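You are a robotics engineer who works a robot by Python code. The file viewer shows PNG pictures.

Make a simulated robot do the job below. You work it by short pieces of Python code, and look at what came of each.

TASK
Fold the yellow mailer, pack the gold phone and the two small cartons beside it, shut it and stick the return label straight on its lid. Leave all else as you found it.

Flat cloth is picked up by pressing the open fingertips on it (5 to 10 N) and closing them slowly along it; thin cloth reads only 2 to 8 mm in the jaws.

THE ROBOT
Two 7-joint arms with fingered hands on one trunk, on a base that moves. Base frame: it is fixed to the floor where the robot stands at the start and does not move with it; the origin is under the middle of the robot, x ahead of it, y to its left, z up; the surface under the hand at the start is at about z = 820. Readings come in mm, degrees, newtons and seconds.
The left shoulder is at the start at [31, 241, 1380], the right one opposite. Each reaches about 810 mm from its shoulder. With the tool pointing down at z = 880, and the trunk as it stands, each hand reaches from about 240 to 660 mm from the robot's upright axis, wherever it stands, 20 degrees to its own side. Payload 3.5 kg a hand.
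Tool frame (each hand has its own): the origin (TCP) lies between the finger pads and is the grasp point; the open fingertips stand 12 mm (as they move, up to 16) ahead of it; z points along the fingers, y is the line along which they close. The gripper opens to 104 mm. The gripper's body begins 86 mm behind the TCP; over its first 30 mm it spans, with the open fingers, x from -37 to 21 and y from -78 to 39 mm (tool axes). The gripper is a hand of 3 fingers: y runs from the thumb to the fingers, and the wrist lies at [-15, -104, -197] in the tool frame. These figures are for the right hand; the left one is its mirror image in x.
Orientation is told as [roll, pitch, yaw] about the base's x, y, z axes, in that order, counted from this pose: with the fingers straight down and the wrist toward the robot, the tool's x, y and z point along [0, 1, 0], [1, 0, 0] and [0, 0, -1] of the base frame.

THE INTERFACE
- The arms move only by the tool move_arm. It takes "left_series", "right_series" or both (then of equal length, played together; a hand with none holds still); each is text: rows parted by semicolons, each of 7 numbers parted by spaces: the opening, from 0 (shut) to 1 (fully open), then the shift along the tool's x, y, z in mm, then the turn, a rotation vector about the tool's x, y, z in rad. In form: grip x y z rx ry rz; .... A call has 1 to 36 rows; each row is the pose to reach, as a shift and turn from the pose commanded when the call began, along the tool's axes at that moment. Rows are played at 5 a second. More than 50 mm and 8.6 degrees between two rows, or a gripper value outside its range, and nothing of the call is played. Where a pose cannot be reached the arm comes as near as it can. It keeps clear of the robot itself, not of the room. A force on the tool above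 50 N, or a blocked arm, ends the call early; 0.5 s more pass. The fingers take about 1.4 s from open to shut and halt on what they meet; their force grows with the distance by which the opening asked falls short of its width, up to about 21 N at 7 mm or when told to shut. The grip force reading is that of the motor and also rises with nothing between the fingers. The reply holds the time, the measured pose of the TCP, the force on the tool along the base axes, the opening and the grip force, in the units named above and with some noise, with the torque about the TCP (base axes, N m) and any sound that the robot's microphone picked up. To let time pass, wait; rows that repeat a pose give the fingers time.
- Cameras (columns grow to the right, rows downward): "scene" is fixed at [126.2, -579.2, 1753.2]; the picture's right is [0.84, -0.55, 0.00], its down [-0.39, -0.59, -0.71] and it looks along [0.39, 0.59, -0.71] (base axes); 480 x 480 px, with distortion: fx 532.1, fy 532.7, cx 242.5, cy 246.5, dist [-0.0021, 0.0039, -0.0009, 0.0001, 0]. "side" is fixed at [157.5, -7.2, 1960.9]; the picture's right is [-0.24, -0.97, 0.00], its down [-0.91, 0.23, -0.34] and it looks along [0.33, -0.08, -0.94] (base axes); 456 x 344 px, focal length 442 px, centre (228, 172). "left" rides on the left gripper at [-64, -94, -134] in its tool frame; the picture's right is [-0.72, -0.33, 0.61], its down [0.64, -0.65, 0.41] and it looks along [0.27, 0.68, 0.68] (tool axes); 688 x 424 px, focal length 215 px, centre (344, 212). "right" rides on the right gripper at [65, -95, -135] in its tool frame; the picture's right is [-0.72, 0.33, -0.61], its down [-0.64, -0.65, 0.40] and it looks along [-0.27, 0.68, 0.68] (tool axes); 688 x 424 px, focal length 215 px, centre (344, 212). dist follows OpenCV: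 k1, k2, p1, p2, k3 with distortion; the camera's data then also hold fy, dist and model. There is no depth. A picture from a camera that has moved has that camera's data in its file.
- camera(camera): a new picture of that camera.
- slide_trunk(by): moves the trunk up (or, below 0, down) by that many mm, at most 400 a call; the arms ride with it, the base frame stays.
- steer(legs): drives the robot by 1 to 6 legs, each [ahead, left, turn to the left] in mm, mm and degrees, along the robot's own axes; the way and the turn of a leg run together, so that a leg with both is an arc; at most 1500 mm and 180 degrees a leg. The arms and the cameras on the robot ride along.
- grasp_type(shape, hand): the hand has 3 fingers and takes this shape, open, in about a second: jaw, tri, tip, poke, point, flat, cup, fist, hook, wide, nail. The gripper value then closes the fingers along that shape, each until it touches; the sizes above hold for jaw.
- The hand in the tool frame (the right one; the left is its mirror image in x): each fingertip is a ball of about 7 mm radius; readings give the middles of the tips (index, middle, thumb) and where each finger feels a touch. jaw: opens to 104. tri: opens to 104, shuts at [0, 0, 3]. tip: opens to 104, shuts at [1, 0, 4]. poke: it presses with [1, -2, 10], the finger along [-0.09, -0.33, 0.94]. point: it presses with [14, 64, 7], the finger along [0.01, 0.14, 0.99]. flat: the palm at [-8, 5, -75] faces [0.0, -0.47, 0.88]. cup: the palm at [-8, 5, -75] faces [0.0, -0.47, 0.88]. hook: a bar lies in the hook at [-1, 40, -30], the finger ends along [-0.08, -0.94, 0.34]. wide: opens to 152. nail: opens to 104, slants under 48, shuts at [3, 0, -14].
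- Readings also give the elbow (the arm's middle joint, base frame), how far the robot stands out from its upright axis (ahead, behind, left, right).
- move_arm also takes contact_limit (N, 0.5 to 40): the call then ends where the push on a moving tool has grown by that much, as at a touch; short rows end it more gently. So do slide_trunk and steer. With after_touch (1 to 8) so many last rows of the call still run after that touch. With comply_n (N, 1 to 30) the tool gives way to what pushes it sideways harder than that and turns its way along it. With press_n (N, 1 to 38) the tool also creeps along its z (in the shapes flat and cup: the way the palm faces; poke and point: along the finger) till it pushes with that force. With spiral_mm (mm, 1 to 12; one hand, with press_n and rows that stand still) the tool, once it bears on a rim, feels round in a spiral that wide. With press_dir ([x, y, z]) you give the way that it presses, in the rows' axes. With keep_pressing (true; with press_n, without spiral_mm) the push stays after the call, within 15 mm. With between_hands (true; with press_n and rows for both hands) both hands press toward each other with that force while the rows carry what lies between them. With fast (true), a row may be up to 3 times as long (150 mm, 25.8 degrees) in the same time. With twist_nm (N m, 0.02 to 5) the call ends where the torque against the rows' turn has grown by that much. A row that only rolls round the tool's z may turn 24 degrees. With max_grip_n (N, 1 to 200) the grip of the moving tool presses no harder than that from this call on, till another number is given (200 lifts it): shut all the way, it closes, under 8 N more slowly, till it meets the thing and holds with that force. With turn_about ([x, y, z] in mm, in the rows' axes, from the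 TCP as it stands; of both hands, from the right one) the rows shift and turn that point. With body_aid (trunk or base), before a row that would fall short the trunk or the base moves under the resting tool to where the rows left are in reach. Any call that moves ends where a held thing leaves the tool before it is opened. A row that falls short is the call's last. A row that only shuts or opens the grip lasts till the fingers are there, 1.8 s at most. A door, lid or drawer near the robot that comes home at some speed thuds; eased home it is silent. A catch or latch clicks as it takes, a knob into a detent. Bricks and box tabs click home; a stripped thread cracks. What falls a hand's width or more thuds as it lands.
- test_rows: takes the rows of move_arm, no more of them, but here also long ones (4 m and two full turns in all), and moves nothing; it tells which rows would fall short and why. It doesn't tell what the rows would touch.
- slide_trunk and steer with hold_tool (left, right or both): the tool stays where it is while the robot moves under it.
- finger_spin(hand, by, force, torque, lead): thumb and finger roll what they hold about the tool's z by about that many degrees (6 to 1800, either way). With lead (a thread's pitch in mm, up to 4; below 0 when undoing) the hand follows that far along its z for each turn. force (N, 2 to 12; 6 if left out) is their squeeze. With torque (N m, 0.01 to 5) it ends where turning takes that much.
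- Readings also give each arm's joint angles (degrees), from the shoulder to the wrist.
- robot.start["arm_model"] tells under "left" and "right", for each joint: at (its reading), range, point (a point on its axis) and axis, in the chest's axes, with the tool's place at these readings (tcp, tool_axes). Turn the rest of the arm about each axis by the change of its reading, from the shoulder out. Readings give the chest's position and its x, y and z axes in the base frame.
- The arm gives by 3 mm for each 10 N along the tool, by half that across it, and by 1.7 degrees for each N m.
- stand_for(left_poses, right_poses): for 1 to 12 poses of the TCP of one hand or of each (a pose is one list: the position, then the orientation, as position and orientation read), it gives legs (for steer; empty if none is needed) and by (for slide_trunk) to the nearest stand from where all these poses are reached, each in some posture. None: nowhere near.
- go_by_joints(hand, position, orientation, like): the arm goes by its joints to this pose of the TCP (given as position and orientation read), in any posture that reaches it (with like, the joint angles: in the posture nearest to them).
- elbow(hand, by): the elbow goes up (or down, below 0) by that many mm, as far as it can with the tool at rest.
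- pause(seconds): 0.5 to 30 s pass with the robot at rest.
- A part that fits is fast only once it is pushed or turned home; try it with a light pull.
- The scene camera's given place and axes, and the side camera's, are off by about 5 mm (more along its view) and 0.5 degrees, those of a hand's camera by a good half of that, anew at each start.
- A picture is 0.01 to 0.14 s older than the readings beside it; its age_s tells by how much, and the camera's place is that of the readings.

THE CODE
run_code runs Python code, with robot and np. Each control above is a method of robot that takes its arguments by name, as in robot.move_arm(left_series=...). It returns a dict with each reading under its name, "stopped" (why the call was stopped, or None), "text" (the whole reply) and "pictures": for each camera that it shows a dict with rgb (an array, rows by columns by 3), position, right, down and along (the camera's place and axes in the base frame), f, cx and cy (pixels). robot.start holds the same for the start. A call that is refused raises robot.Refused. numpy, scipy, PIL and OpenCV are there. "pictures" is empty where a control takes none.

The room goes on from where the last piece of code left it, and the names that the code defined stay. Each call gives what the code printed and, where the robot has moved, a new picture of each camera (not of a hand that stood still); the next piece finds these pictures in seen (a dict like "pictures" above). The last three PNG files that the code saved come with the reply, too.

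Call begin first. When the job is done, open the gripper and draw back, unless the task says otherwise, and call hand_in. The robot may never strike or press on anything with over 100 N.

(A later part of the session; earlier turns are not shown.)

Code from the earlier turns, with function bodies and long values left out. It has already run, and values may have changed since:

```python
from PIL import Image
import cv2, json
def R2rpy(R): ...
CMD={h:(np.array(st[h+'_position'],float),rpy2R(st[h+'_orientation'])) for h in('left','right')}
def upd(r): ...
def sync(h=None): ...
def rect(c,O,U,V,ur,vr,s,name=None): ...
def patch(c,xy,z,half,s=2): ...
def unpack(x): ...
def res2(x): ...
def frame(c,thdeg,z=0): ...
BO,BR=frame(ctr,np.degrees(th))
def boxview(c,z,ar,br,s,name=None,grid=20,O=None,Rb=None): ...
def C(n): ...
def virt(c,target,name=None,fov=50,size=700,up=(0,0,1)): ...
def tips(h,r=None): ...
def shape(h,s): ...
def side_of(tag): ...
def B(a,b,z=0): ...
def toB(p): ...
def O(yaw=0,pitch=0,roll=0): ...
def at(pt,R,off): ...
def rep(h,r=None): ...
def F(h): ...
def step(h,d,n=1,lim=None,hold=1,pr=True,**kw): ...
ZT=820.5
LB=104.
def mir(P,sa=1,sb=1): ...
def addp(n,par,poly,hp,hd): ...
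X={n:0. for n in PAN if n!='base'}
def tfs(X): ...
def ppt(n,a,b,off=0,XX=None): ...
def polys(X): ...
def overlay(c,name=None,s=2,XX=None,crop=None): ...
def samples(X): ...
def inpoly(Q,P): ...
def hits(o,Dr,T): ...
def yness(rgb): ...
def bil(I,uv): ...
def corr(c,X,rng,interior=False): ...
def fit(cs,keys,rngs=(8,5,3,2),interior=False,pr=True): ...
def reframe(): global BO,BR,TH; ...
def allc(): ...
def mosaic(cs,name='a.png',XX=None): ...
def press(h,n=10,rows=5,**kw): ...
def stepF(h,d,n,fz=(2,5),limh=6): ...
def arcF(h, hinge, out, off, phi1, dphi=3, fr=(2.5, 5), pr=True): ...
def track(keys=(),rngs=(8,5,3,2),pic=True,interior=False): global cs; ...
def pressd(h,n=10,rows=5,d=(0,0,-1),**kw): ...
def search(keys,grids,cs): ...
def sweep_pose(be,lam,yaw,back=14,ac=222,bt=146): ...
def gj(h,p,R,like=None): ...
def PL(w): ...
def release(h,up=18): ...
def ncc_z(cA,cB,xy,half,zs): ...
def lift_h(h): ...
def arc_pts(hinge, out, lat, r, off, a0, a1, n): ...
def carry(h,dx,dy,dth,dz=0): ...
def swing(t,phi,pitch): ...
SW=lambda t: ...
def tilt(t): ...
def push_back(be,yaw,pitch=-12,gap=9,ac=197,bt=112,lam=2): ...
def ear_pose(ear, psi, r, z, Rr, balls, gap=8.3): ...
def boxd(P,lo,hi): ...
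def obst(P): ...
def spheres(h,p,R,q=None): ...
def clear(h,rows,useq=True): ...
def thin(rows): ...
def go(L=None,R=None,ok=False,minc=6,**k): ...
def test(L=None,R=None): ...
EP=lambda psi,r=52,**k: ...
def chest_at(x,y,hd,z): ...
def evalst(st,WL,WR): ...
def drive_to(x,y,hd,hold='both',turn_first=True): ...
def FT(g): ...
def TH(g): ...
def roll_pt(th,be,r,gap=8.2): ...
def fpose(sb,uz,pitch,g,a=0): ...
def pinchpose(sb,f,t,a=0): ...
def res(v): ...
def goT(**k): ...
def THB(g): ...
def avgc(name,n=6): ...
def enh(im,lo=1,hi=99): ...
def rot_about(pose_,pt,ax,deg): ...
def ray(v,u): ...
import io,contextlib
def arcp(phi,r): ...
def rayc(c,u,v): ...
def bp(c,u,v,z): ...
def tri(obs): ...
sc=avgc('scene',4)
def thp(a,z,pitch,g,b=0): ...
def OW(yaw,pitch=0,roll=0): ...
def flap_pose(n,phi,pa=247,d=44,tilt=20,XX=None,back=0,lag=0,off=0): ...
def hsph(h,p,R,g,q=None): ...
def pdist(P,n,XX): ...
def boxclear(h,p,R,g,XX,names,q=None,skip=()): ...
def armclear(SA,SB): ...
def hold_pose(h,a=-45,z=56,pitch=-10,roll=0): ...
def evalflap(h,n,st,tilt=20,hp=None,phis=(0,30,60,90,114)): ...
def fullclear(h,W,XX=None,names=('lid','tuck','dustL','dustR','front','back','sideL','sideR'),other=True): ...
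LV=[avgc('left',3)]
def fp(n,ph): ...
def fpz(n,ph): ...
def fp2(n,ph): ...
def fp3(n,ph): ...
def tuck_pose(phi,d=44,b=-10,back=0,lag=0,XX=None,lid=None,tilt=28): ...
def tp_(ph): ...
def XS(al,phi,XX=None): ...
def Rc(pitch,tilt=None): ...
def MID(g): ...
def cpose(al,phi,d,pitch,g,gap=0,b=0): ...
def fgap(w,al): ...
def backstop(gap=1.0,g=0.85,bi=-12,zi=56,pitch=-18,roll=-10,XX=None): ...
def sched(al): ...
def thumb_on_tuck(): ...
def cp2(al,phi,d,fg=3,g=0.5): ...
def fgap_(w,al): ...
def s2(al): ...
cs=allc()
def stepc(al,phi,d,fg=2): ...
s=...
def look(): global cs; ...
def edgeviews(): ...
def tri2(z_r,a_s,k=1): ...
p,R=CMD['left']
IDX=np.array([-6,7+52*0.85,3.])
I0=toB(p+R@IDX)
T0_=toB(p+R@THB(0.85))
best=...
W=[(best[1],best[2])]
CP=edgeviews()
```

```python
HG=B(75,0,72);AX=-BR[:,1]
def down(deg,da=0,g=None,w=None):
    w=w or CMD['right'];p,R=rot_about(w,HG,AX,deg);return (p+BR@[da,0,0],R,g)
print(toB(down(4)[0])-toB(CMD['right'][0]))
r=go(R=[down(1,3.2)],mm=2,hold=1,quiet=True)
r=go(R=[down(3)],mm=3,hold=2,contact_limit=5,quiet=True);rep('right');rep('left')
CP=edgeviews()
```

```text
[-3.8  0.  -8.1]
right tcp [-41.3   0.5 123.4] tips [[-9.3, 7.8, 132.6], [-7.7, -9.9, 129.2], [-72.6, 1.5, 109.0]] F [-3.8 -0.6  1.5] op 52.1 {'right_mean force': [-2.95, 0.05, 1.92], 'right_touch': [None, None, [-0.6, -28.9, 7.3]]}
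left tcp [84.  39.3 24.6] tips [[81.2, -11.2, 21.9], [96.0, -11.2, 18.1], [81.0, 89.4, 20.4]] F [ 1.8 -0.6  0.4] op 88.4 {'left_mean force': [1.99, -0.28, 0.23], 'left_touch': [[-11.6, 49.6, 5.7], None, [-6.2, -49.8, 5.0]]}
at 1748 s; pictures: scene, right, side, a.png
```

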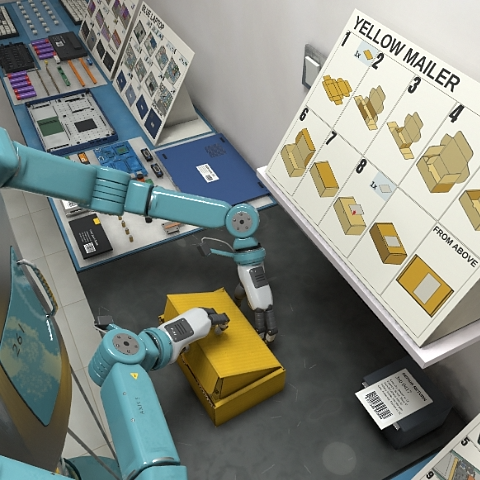

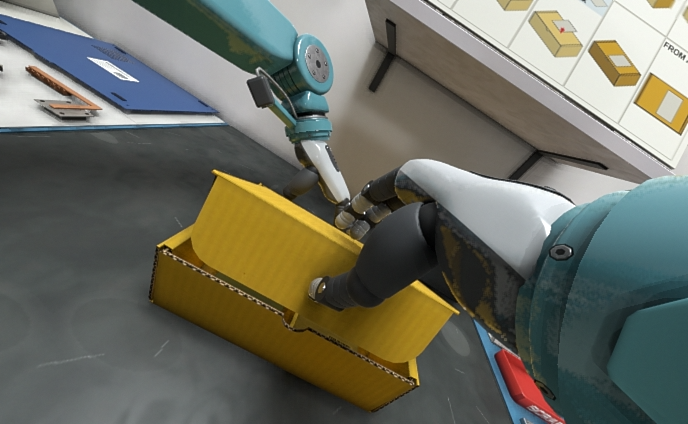

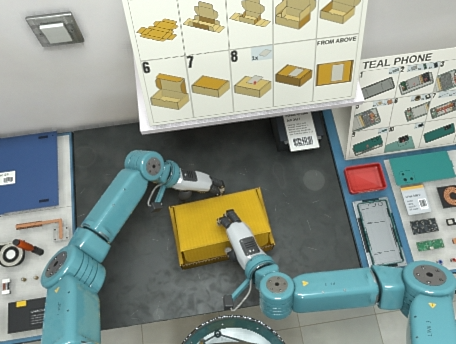

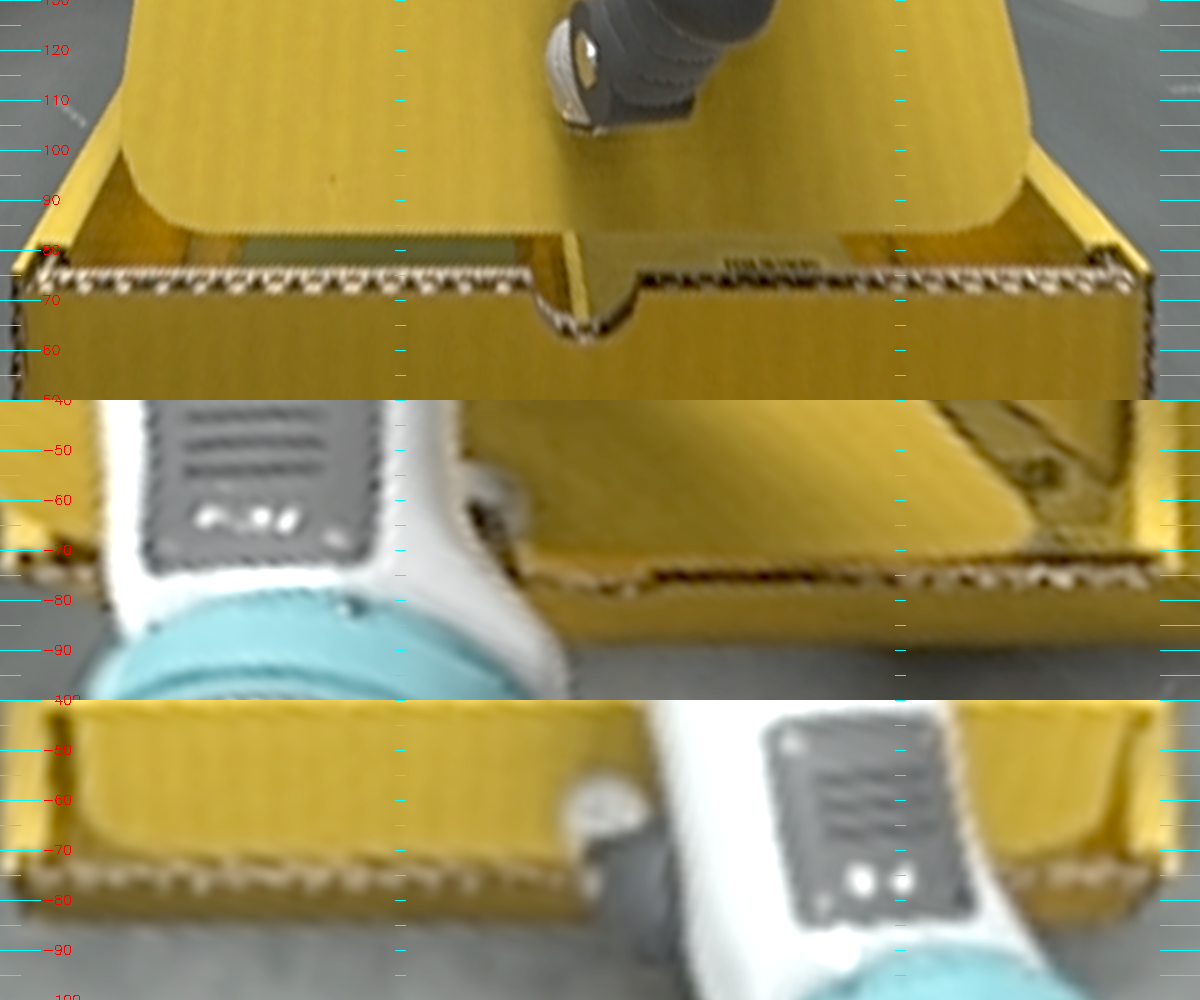

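```python
r=go(R=[down(2.5,0.5)],mm=2,hold=2,contact_limit=4,quiet=True);rep('right')
if not r['stopped']:
    r=go(R=[down(3.5)],mm=2,hold=2,contact_limit=4,quiet=True);rep('right')
CP=edgeviews()
```

```text
right tcp [-42.7   0.3 118.9] tips [[-11.2, 7.5, 129.6], [-9.5, -10.1, 126.3], [-73.3, 1.3, 103.0]] F [-2.8 -1.7  0.5] op 52.5 {'right_mean force': [-3.7, -1.12, 1.49], 'right_touch': [None, None, [-1.1, -29.5, 7.7]]}
right tcp [-44.6  -0.2 108.7] tips [[-13.8, 7.2, 121.3], [-11.8, -10.4, 118.0], [-74.2, 0.7, 91.0]] F [-3.4 -1.   0.9] op 51.9 {'right_mean force': [-3.56, -0.42, 1.77], 'right_touch': [None, None, [-0.7, -29.1, 5.6]]}
at 1751 s; pictures: scene, right, side, a.png
```

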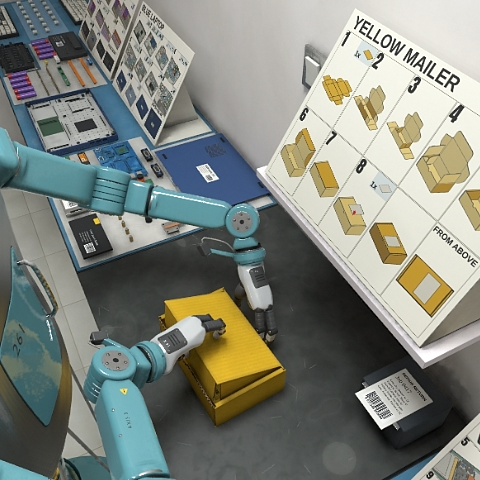

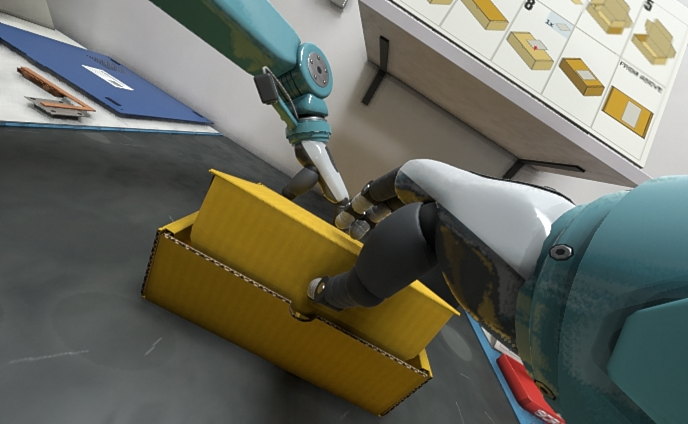

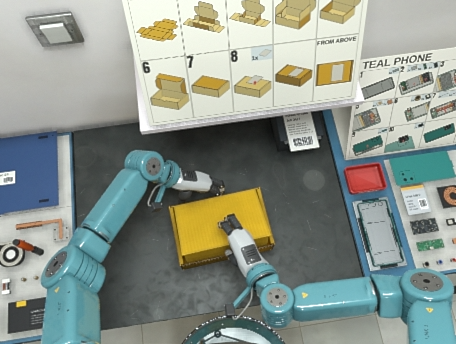

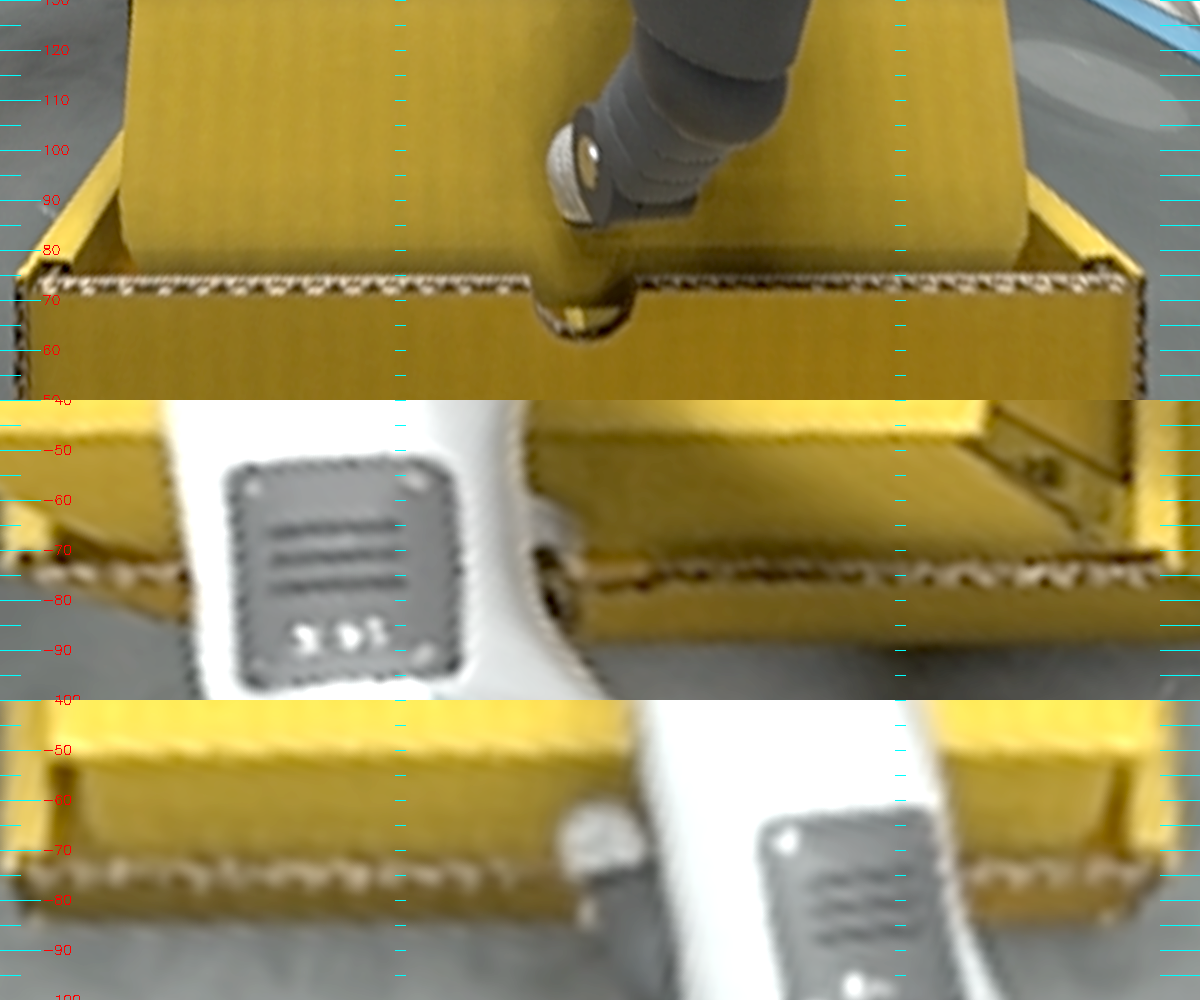

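```python
r=go(R=[down(3)],mm=2,hold=1,contact_limit=4,quiet=True);rep('right')
p,R=CMD['right'];M0=p+R@MID(0.5);print(toB(M0),R2rpy(R))
def fing(M,pitch,g): Rn=Rc(pitch);return (M-Rn@MID(g),Rn,g)
pt0=R2rpy(R)[1]
M1=M0+[0,0,-3]
W=[fing(M1,pt0+2,0.53),fing(M1,pt0+5,0.58),fing(M1,pt0+9,0.64),fing(M1,pt0+13,0.7)]
print([toB(w[0]+w[1]@THB(w[2])).round(1) for w in W])
r=go(R=W,mm=3,deg=2,hold=2,quiet=True);rep('right');rep('left')
CP=edgeviews()
```

```text
right tcp [-46.   -0.2 104.2] tips [[-15.8, 7.2, 118.3], [-13.7, -10.4, 115.1], [-74.7, 0.6, 85.1]] F [-3.1  0.3  1.1] op 51.9 {'right_touch': [None, None, [-0.4, -28.4, 5.8]]}
[-13.2 -10.  114.4] [ 15.1 -29.5  -2. ]
[array([-77.4,   0.3,  82.9]), array([-83.5,   0.3,  84.1]), array([-91.1,   0.3,  86.9]), array([-98.6,   0.3,  90.6])]
right tcp [-56.6  -1.8 103.8] tips [[-14.8, 4.8, 114.4], [-13.5, -11.1, 109.7], [-97.6, -1.5, 87.7]] F [ 0.2  0.1 -0.2] op 71.5 {'right_mean force': [0.37, -0.16, -0.53]}
left tcp [84.1 39.3 24.4] tips [[81.3, -11.2, 21.7], [96.1, -11.2, 17.9], [81.1, 89.4, 20.2]] F [ 1.3 -0.2 -0.5] op 88.4 {'left_mean force': [1.36, -0.2, 0.39], 'left_touch': [[-11.6, 49.5, 6.4], None, [-6.2, -50.9, 4.5]]}
at 1754 s; pictures: scene, right, side, a.png
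```

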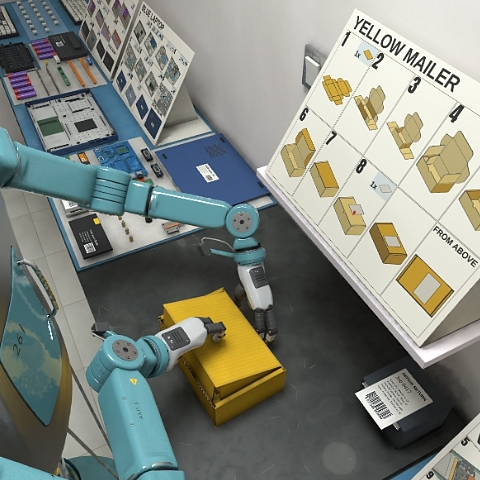

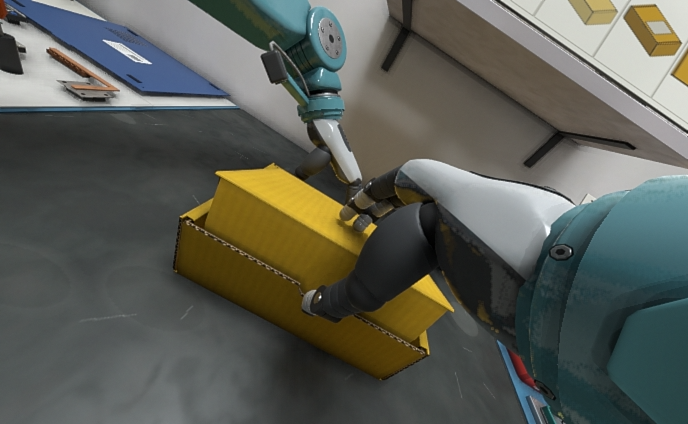

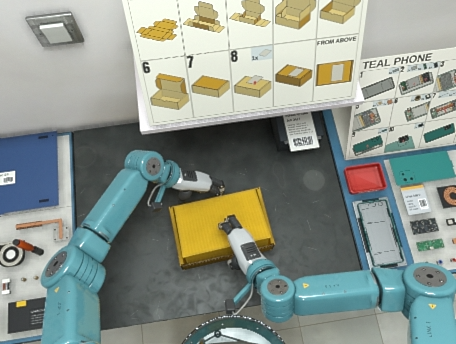

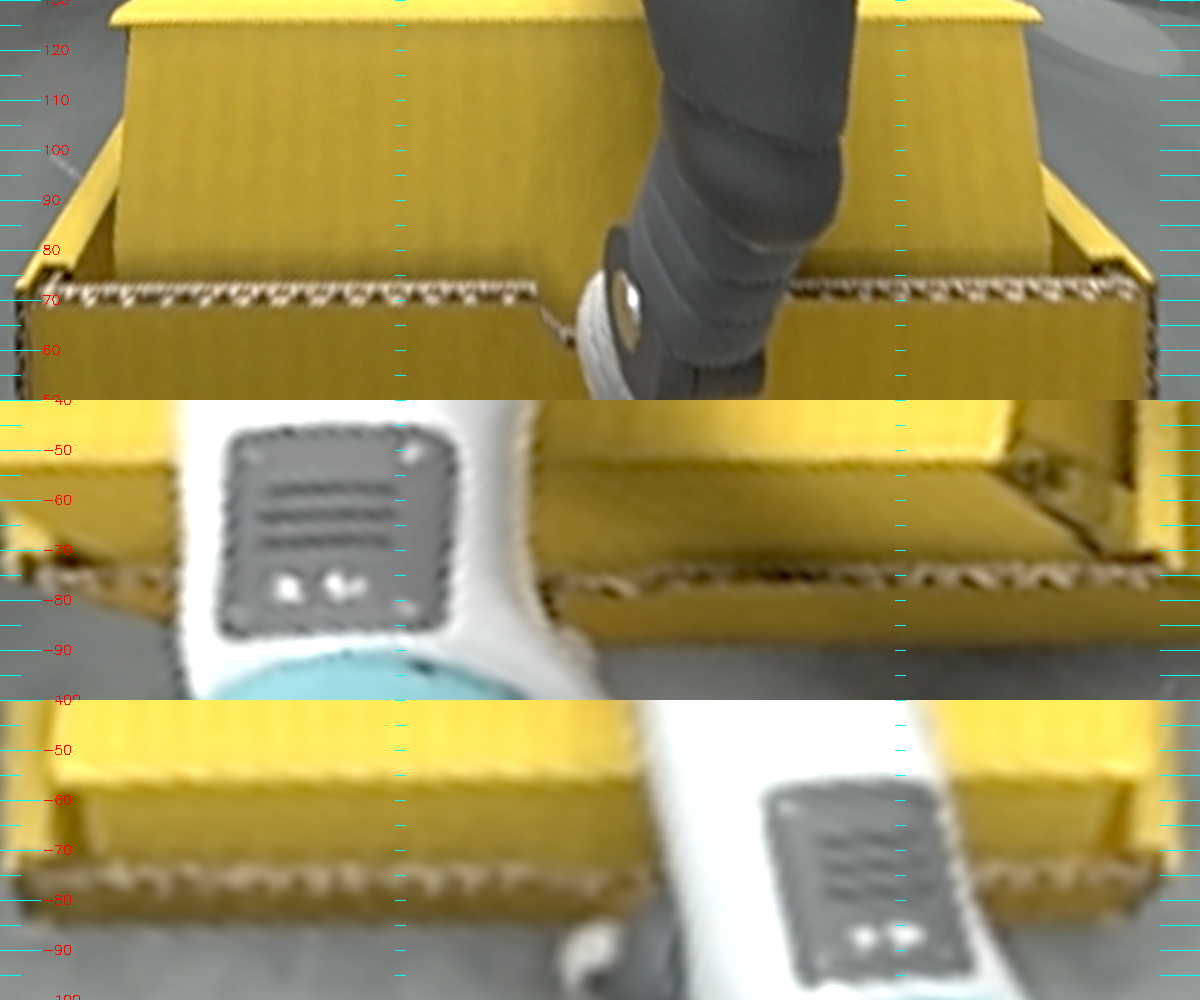

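```python
TILT=4
def lidpt(al,rad=124,gap=0): 
    a=np.radians(al);return B(75-rad*np.cos(a)+(8.5+gap)*np.sin(a),-9,72+rad*np.sin(a)+(8.5+gap)*np.cos(a))
W=[fing(lidpt(18,100,9),-12,0.7),fing(lidpt(18,124,7),-8,0.7)]
test(R=W+[fing(lidpt(0),-12,0.7)])
r=go(R=W,mm=8,quiet=True)
for al in(18,15,12,9,6,4,2,1,0):
    with contextlib.redirect_stdout(io.StringIO()): r=go(R=[fing(lidpt(al),-8,0.7)],mm=3,hold=2,quiet=True,contact_limit=6)
    f=np.array(r.get('right_mean force',r['right_contact_force']))@BR
    print(al,f.round(1),toB(tips('right'))[:2,2].round(1),r['stopped'],[l for l in r['text'].split('\n') if 'click' in l or 'heard' in l or 'sound' in l])
    if r['stopped'] or np.linalg.norm(f)>9: break
CP=edgeviews()
```

```text
right clearance (121.5, 'table', 'palm', 3)
['every row is in reach']
18 [0.2 0.  0.6] [119.9 117.9] None []
15 [ 0.3 -0.   2.1] [115.1 113.2] None []
12 [0.7 0.  1.4] [108.3 105.9] None []
9 [ 0.2 -0.   1. ] [102.4 101.2] None []
6 [-0.   0.3  1.4] [93.7 92.1] None []
4 [0.2 0.1 0.7] [92.1 91.5] None []
2 [-0.1 -0.2  1.1] [86.3 84.2] None []
1 [-0.2 -0.1  1.2] [84.9 83.3] None []
0 [ 0.1 -0.2  1.1] [82.6 81. ] None []
at 1766 s; pictures: scene, right, side, a.png
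```

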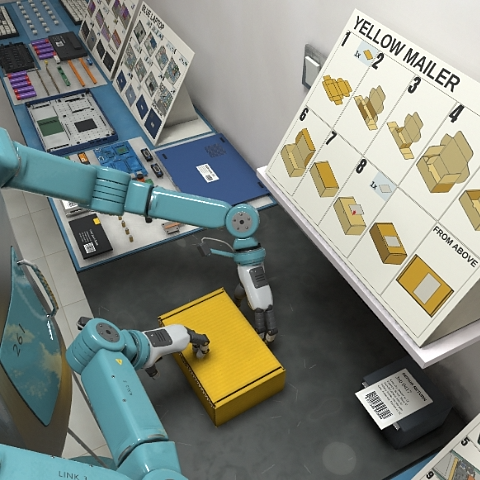

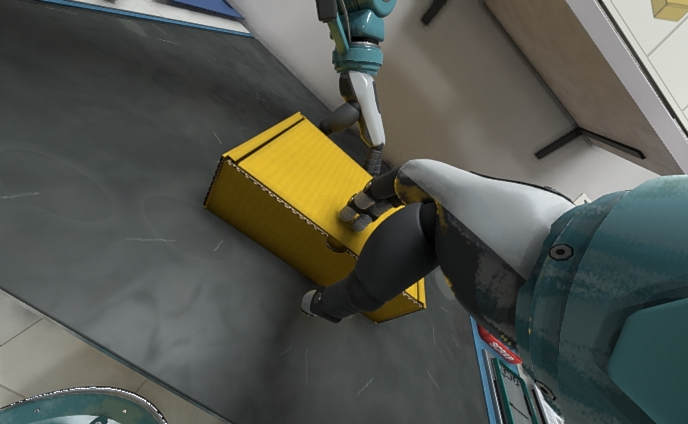

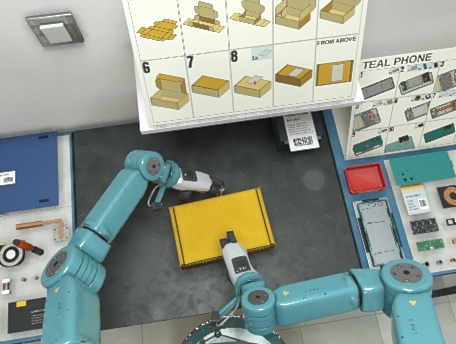

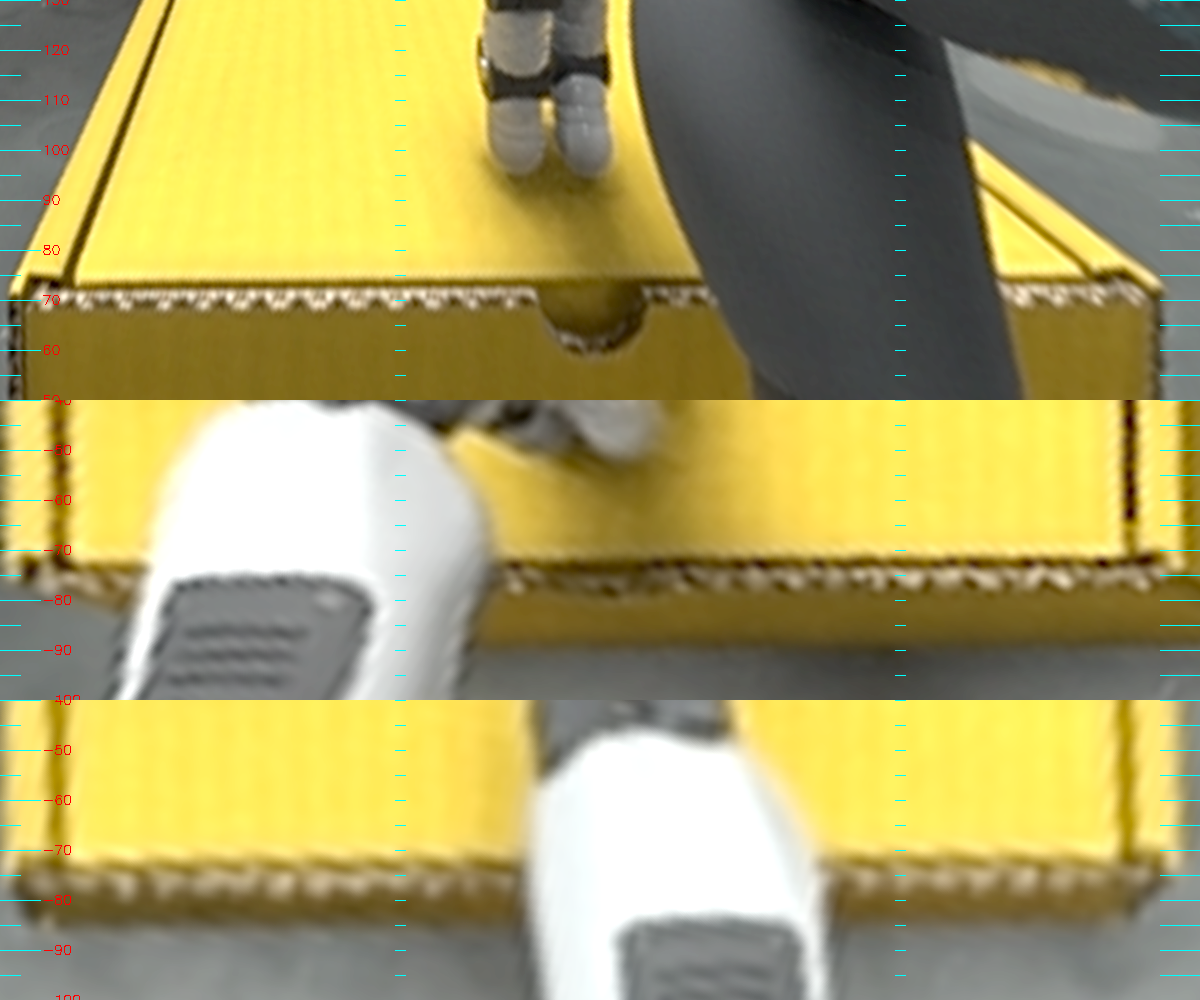

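```python
for al in(-0.7,-1.4,-2.1,-2.8):
    with contextlib.redirect_stdout(io.StringIO()): r=go(R=[fing(lidpt(al),-8,0.7)],mm=3,hold=3,quiet=True,contact_limit=6)
    f=np.array(r.get('right_mean force',r['right_contact_force']))@BR
    print(al,f.round(1),toB(tips('right'))[:2,2].round(1),r['stopped'],[l for l in r['text'].split('\n') if 'click' in l or 'heard' in l or 'sound' in l])
    if r['stopped'] or np.linalg.norm(f)>4.5: break
r=upd(robot.pause(seconds=15));rep('right')
sync('right')
r=go(R=[(CMD['right'][0]+[0,0,12],)],mm=2,hold=2,quiet=True);rep('right')
r=go(R=[(CMD['right'][0]+BR@[-15,0,25],)],L=[(CMD['left'][0]+BR@[15,0,5],)],mm=8,hold=2,quiet=True)
r=upd(robot.pause(seconds=3))
CP=edgeviews()
```

```text
-0.7 [0.3 0.  1.2] [80.9 79.3] None []
-1.4 [ 0.5 -0.1  1.1] [79.8 77.6] None []
-2.1 [0.7 0.3 2.7] [79.7 78.1] None []
-2.8 [-0.3 -0.4  6. ] [79.5 78. ] None []
right tcp [-92.1   1.2  76.2] tips [[-49.0, 7.3, 79.8], [-48.0, -9.5, 78.3], [-134.9, 0.9, 65.8]] F [-0.7 -0.5  7.1] op 72.1 {'right_mean force': [-0.35, -0.26, 6.01], 'right_touch': [None, [-14.6, 43.6, 12.3], None]}
  !! right off by 3.8 mm 0.7 deg [-1.4  0.5 -3.5]
right tcp [-93.5   1.7  84.7] tips [[-50.4, 7.8, 87.8], [-50.1, -9.0, 86.1], [-136.4, 1.3, 74.9]] F [ 0.9  0.3 -0.6] op 71.9 {'right_mean force': [0.11, -0.15, 0.12]}
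t 1788.3 stopped stopped in row 3 (left hand): the held thing left the tool; the commanded pose is now the measured one
  left [495.0, -24.2, 845.7] [-13.8, -0.3, -88.1] F [-0.1, -0.6, -0.1] op 87.4 gf 0.1
  right [310.0, -57.3, 910.6] [3.8, -7.9, -1.4] F [0.9, -0.1, -0.5] op 71.9 gf 0.0
  >> ["right hand out of reach, approached as far as the arm can: row 2 (row 2: the arm would meet the robot's body; short by 9.0 mm and 0.0 degrees)", 'stopped in row 3 (left hand): the held thing left the tool; the commanded pose is now the measured one']
Traceback (most recent call last):
  File "code217", line 10, in <module>
    r=go(R=[(CMD['right'][0]+BR@[-15,0,25],)],L=[(CMD['left'][0]+BR@[15,0,5],)],mm=8,hold=2,quiet=True)
  File "code71", line 48, in go
    if r['short'] and not ok: raise RuntimeError('fell short')
                              ^^^^^^^^^^^^^^^^^^^^^^^^^^^^^^^^
RuntimeError: fell short
at 1788 s; pictures: scene, right, left, side
```

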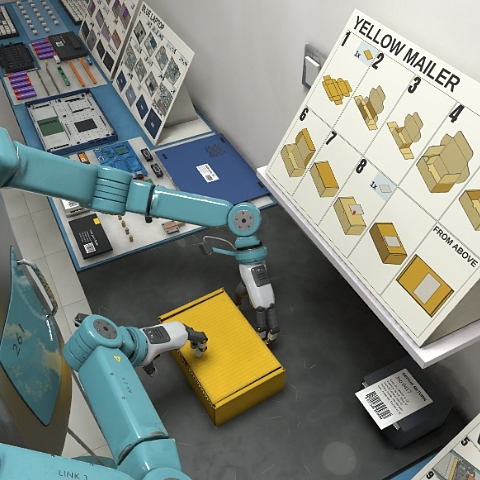

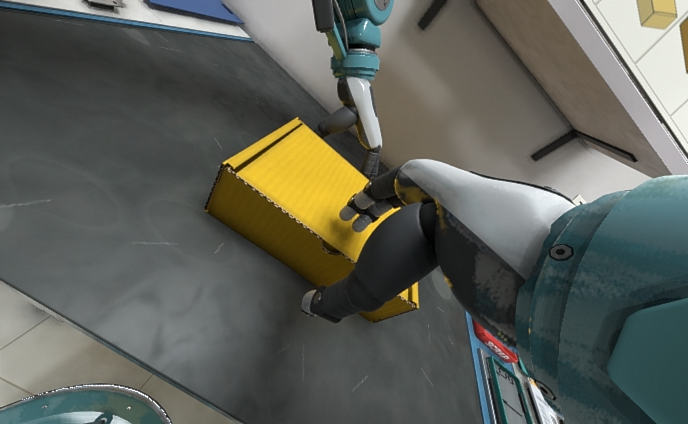

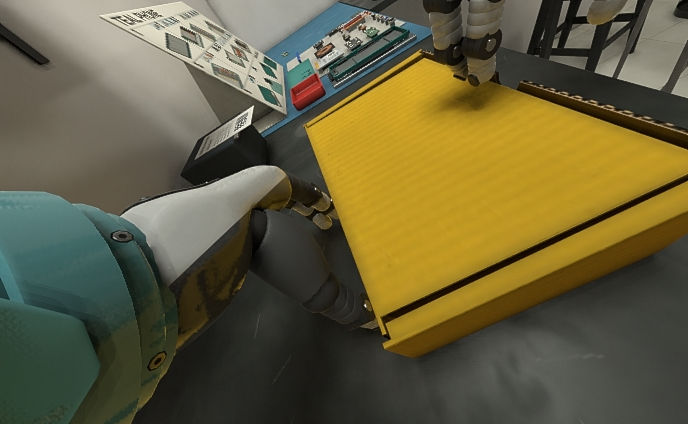

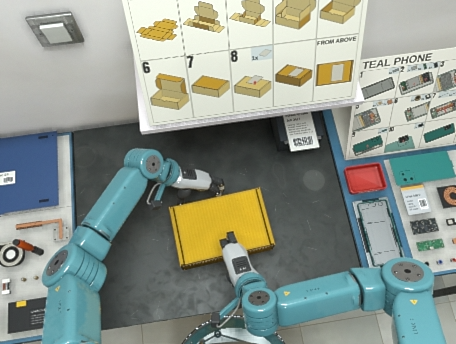

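```python
sync()
r=go(L=[(CMD['left'][0]+BR@[10,0,8],),(B(105,120,110),O(-85,-5,-5)),(B(20,200,140),O(-75,0,0))],R=[(B(-85,0,112),O(5,-3)),(B(-50,-90,135),O(30,0)),(B(-20,-220,150),O(30,0))],mm=15,hold=1)
X.update(back=90,lid=91,tuck=90,dustL=91,dustR=91,front=87)
track([],(5,3,2))
```

```text
t 1792.6 stopped None
  left [431.3, 137.0, 960.8] [-0.3, -0.1, -76.6] F [0.4, 0.6, -1.0] op 87.4 gf 0.1
  right [380.9, -281.4, 971.4] [0.2, -0.2, 28.3] F [0.2, -0.2, -0.5] op 71.9 gf 0.1
fit {'x': 405.9, 'y': -61.4, 'th': -1.4} [221, 188, 141, 185] med 0.39
at 1793 s; pictures: scene, right, left, side, a.png
```

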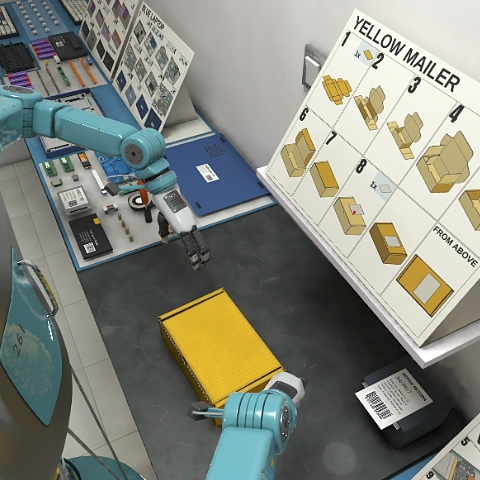

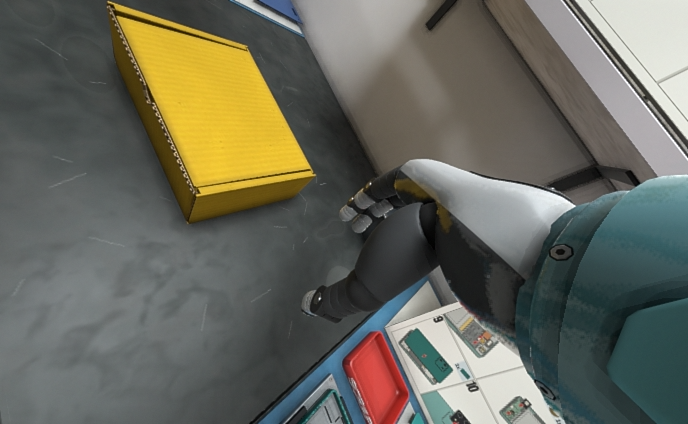

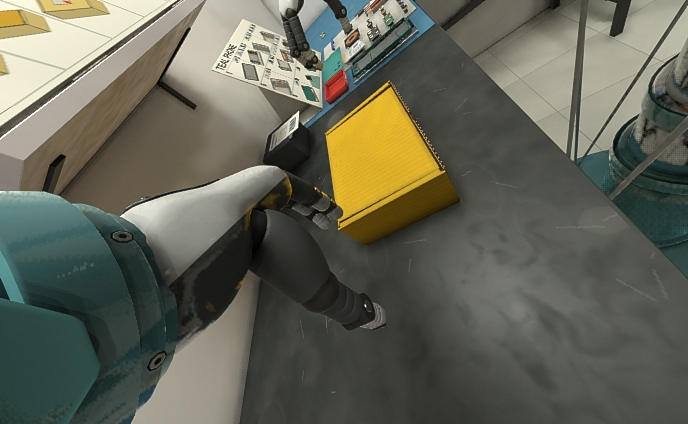

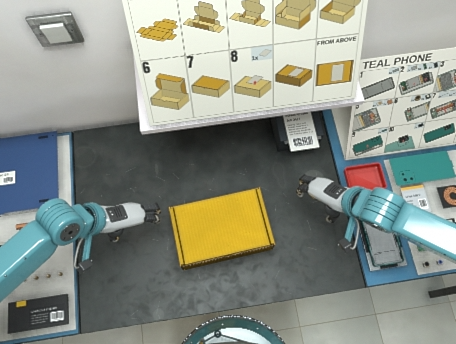

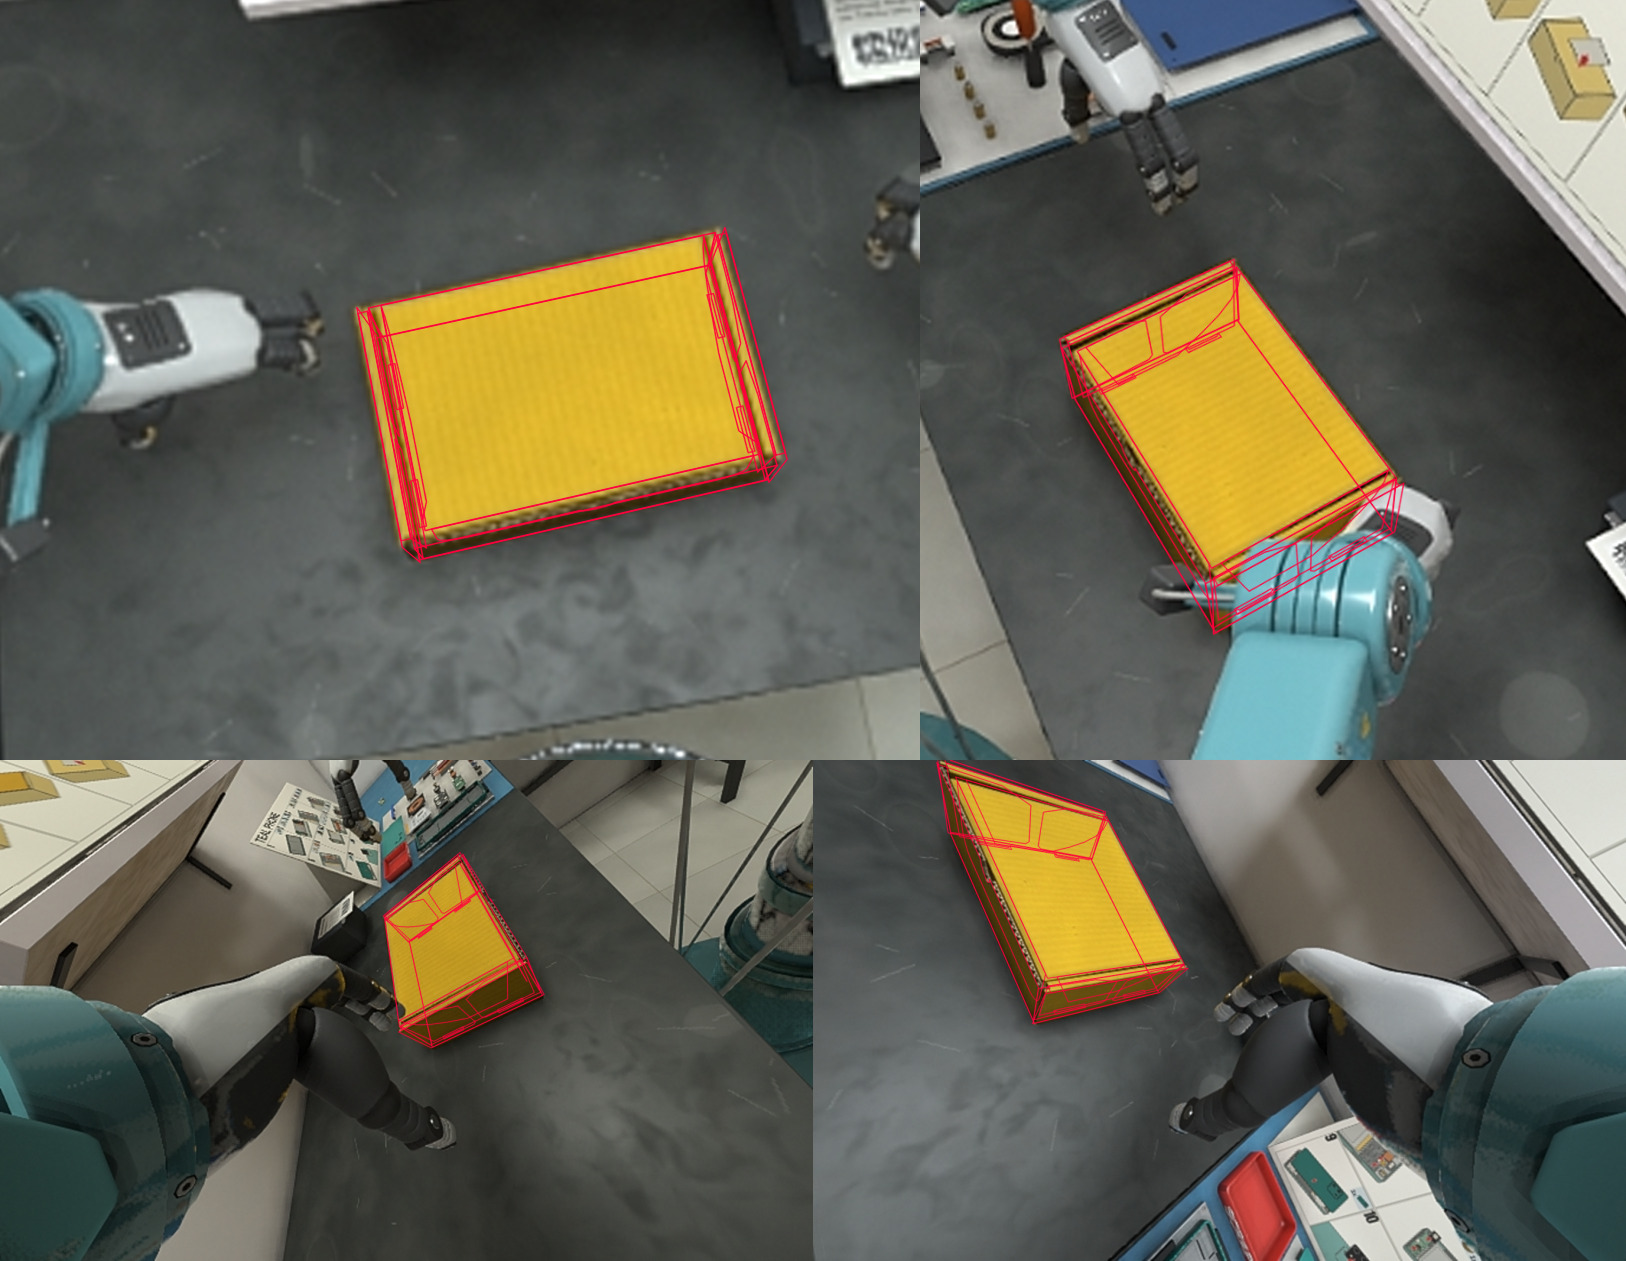

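```python
reframe()
r=go(R=[(np.array([440,-270,ZT+130]),OW(80),0.3)],quiet=True)
r=drive_to(5,4,2,hold='both');sync()
r=upd(robot.slide_trunk(by=25,hold_tool='both'));sync()
LV+=[avgc('scene',5),avgc('side',5),avgc('right',3)]
W=[(np.array([500,-225,ZT+110]),OW(110))]
test(R=W);fullclear('right',W)
r=go(R=W,hold=1)
LV.append(avgc('right',3))
LB=np.array([600,-325,ZT+78])
Image.fromarray(np.vstack([np.hstack([virt(c,LB,None,fov=np.degrees(2*np.arctan(110/np.linalg.norm(c['position']-LB))),size=640)['rgb'] for c in cc]) for cc in([LV[0],LV[1],LV[2]],[LV[3],LV[4],avgc('left',3)])])).save('a.png')
```

```text
!! right off by 3.1 mm 0.4 deg [-0.9 -1.5 -2.5]
None [3.3, 2.8, 1.8] [30.6, 4.3, 1290.8] []
left [42.2, 36.1, -44.4, 103.7, 72.6, -74.3, -33.0] [209.6, 414.7, 1100.8]
right [73.6, 67.1, -90.8, 96.6, 114.3, -50.0, -64.5] [203.7, -496.9, 1236.3]
right clearance (-42.5, 'shelf', 'wrist', 2)
['every row is in reach']
right 7 {'shelf': (-44, 'wrist', 5)}
Traceback (most recent call last):
  File "code219", line 9, in <module>
    r=go(R=W,hold=1)
  File "code71", line 44, in go
    if w[0]<minc: raise RuntimeError('clearance %s %s'%(h,w))
                  ^^^^^^^^^^^^^^^^^^^^^^^^^^^^^^^^^^^^^^^^^^^
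RuntimeError: clearance right (-42.5, 'shelf', 'wrist', 2)
at 1801 s; pictures: scene, right, side
```

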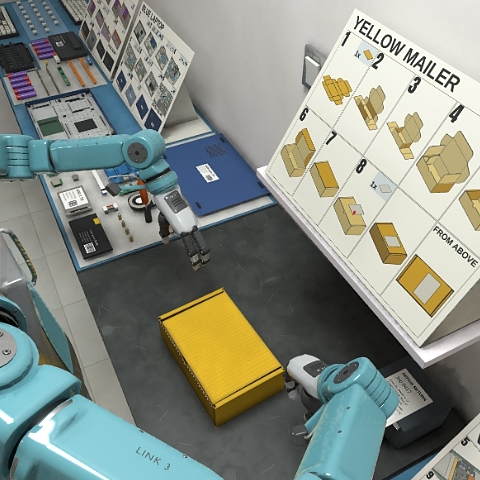

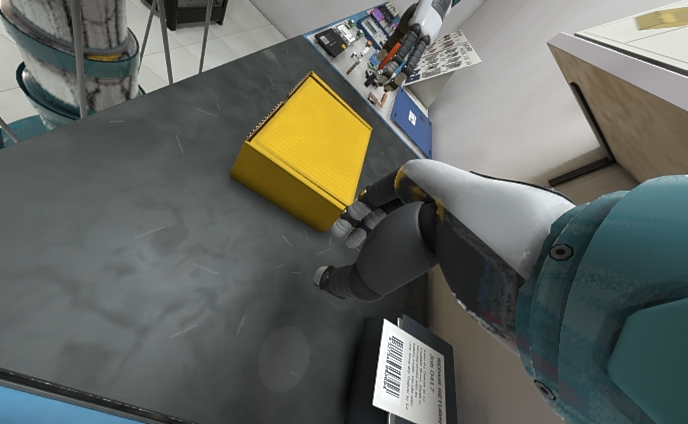

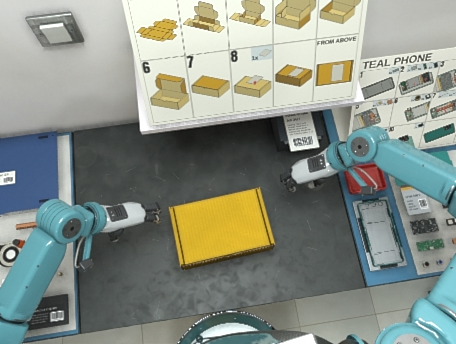

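```python
W=[(np.array([450,-320,ZT+140]),OW(35,-20)),(np.array([490,-385,ZT+135]),OW(0,-45),0.3)]
test(R=W);fullclear('right',W)
r=go(R=W,hold=1);print(r['right_joint angles'])
LV.append(avgc('right',3));LV[1]=avgc('scene',5)
LB=np.array([600,-325,ZT+78])
Image.fromarray(np.vstack([np.hstack([virt(c,LB,None,fov=np.degrees(2*np.arctan(110/np.linalg.norm(c['position']-LB))),size=640)['rgb'] for c in cc]) for cc in([LV[0],sc,LV[2]],[LV[3],LV[4],avgc('left',3)])])).save('a.png')
```

```text
right clearance (57.3, 'shelf', 'wrist', 0)
['every row is in reach']
right 19 {}
t 1804.1 stopped None
  right [490.8, -383.9, 955.8] [0.2, -45.2, -0.1] F [-0.7, 0.2, 0.0] op 31.4 gf 0.1
[-15.6, 52.8, -11.3, 103.8, 110.5, 22.7, -60.2]
at 1804 s; pictures: scene, right, side, a.png
```

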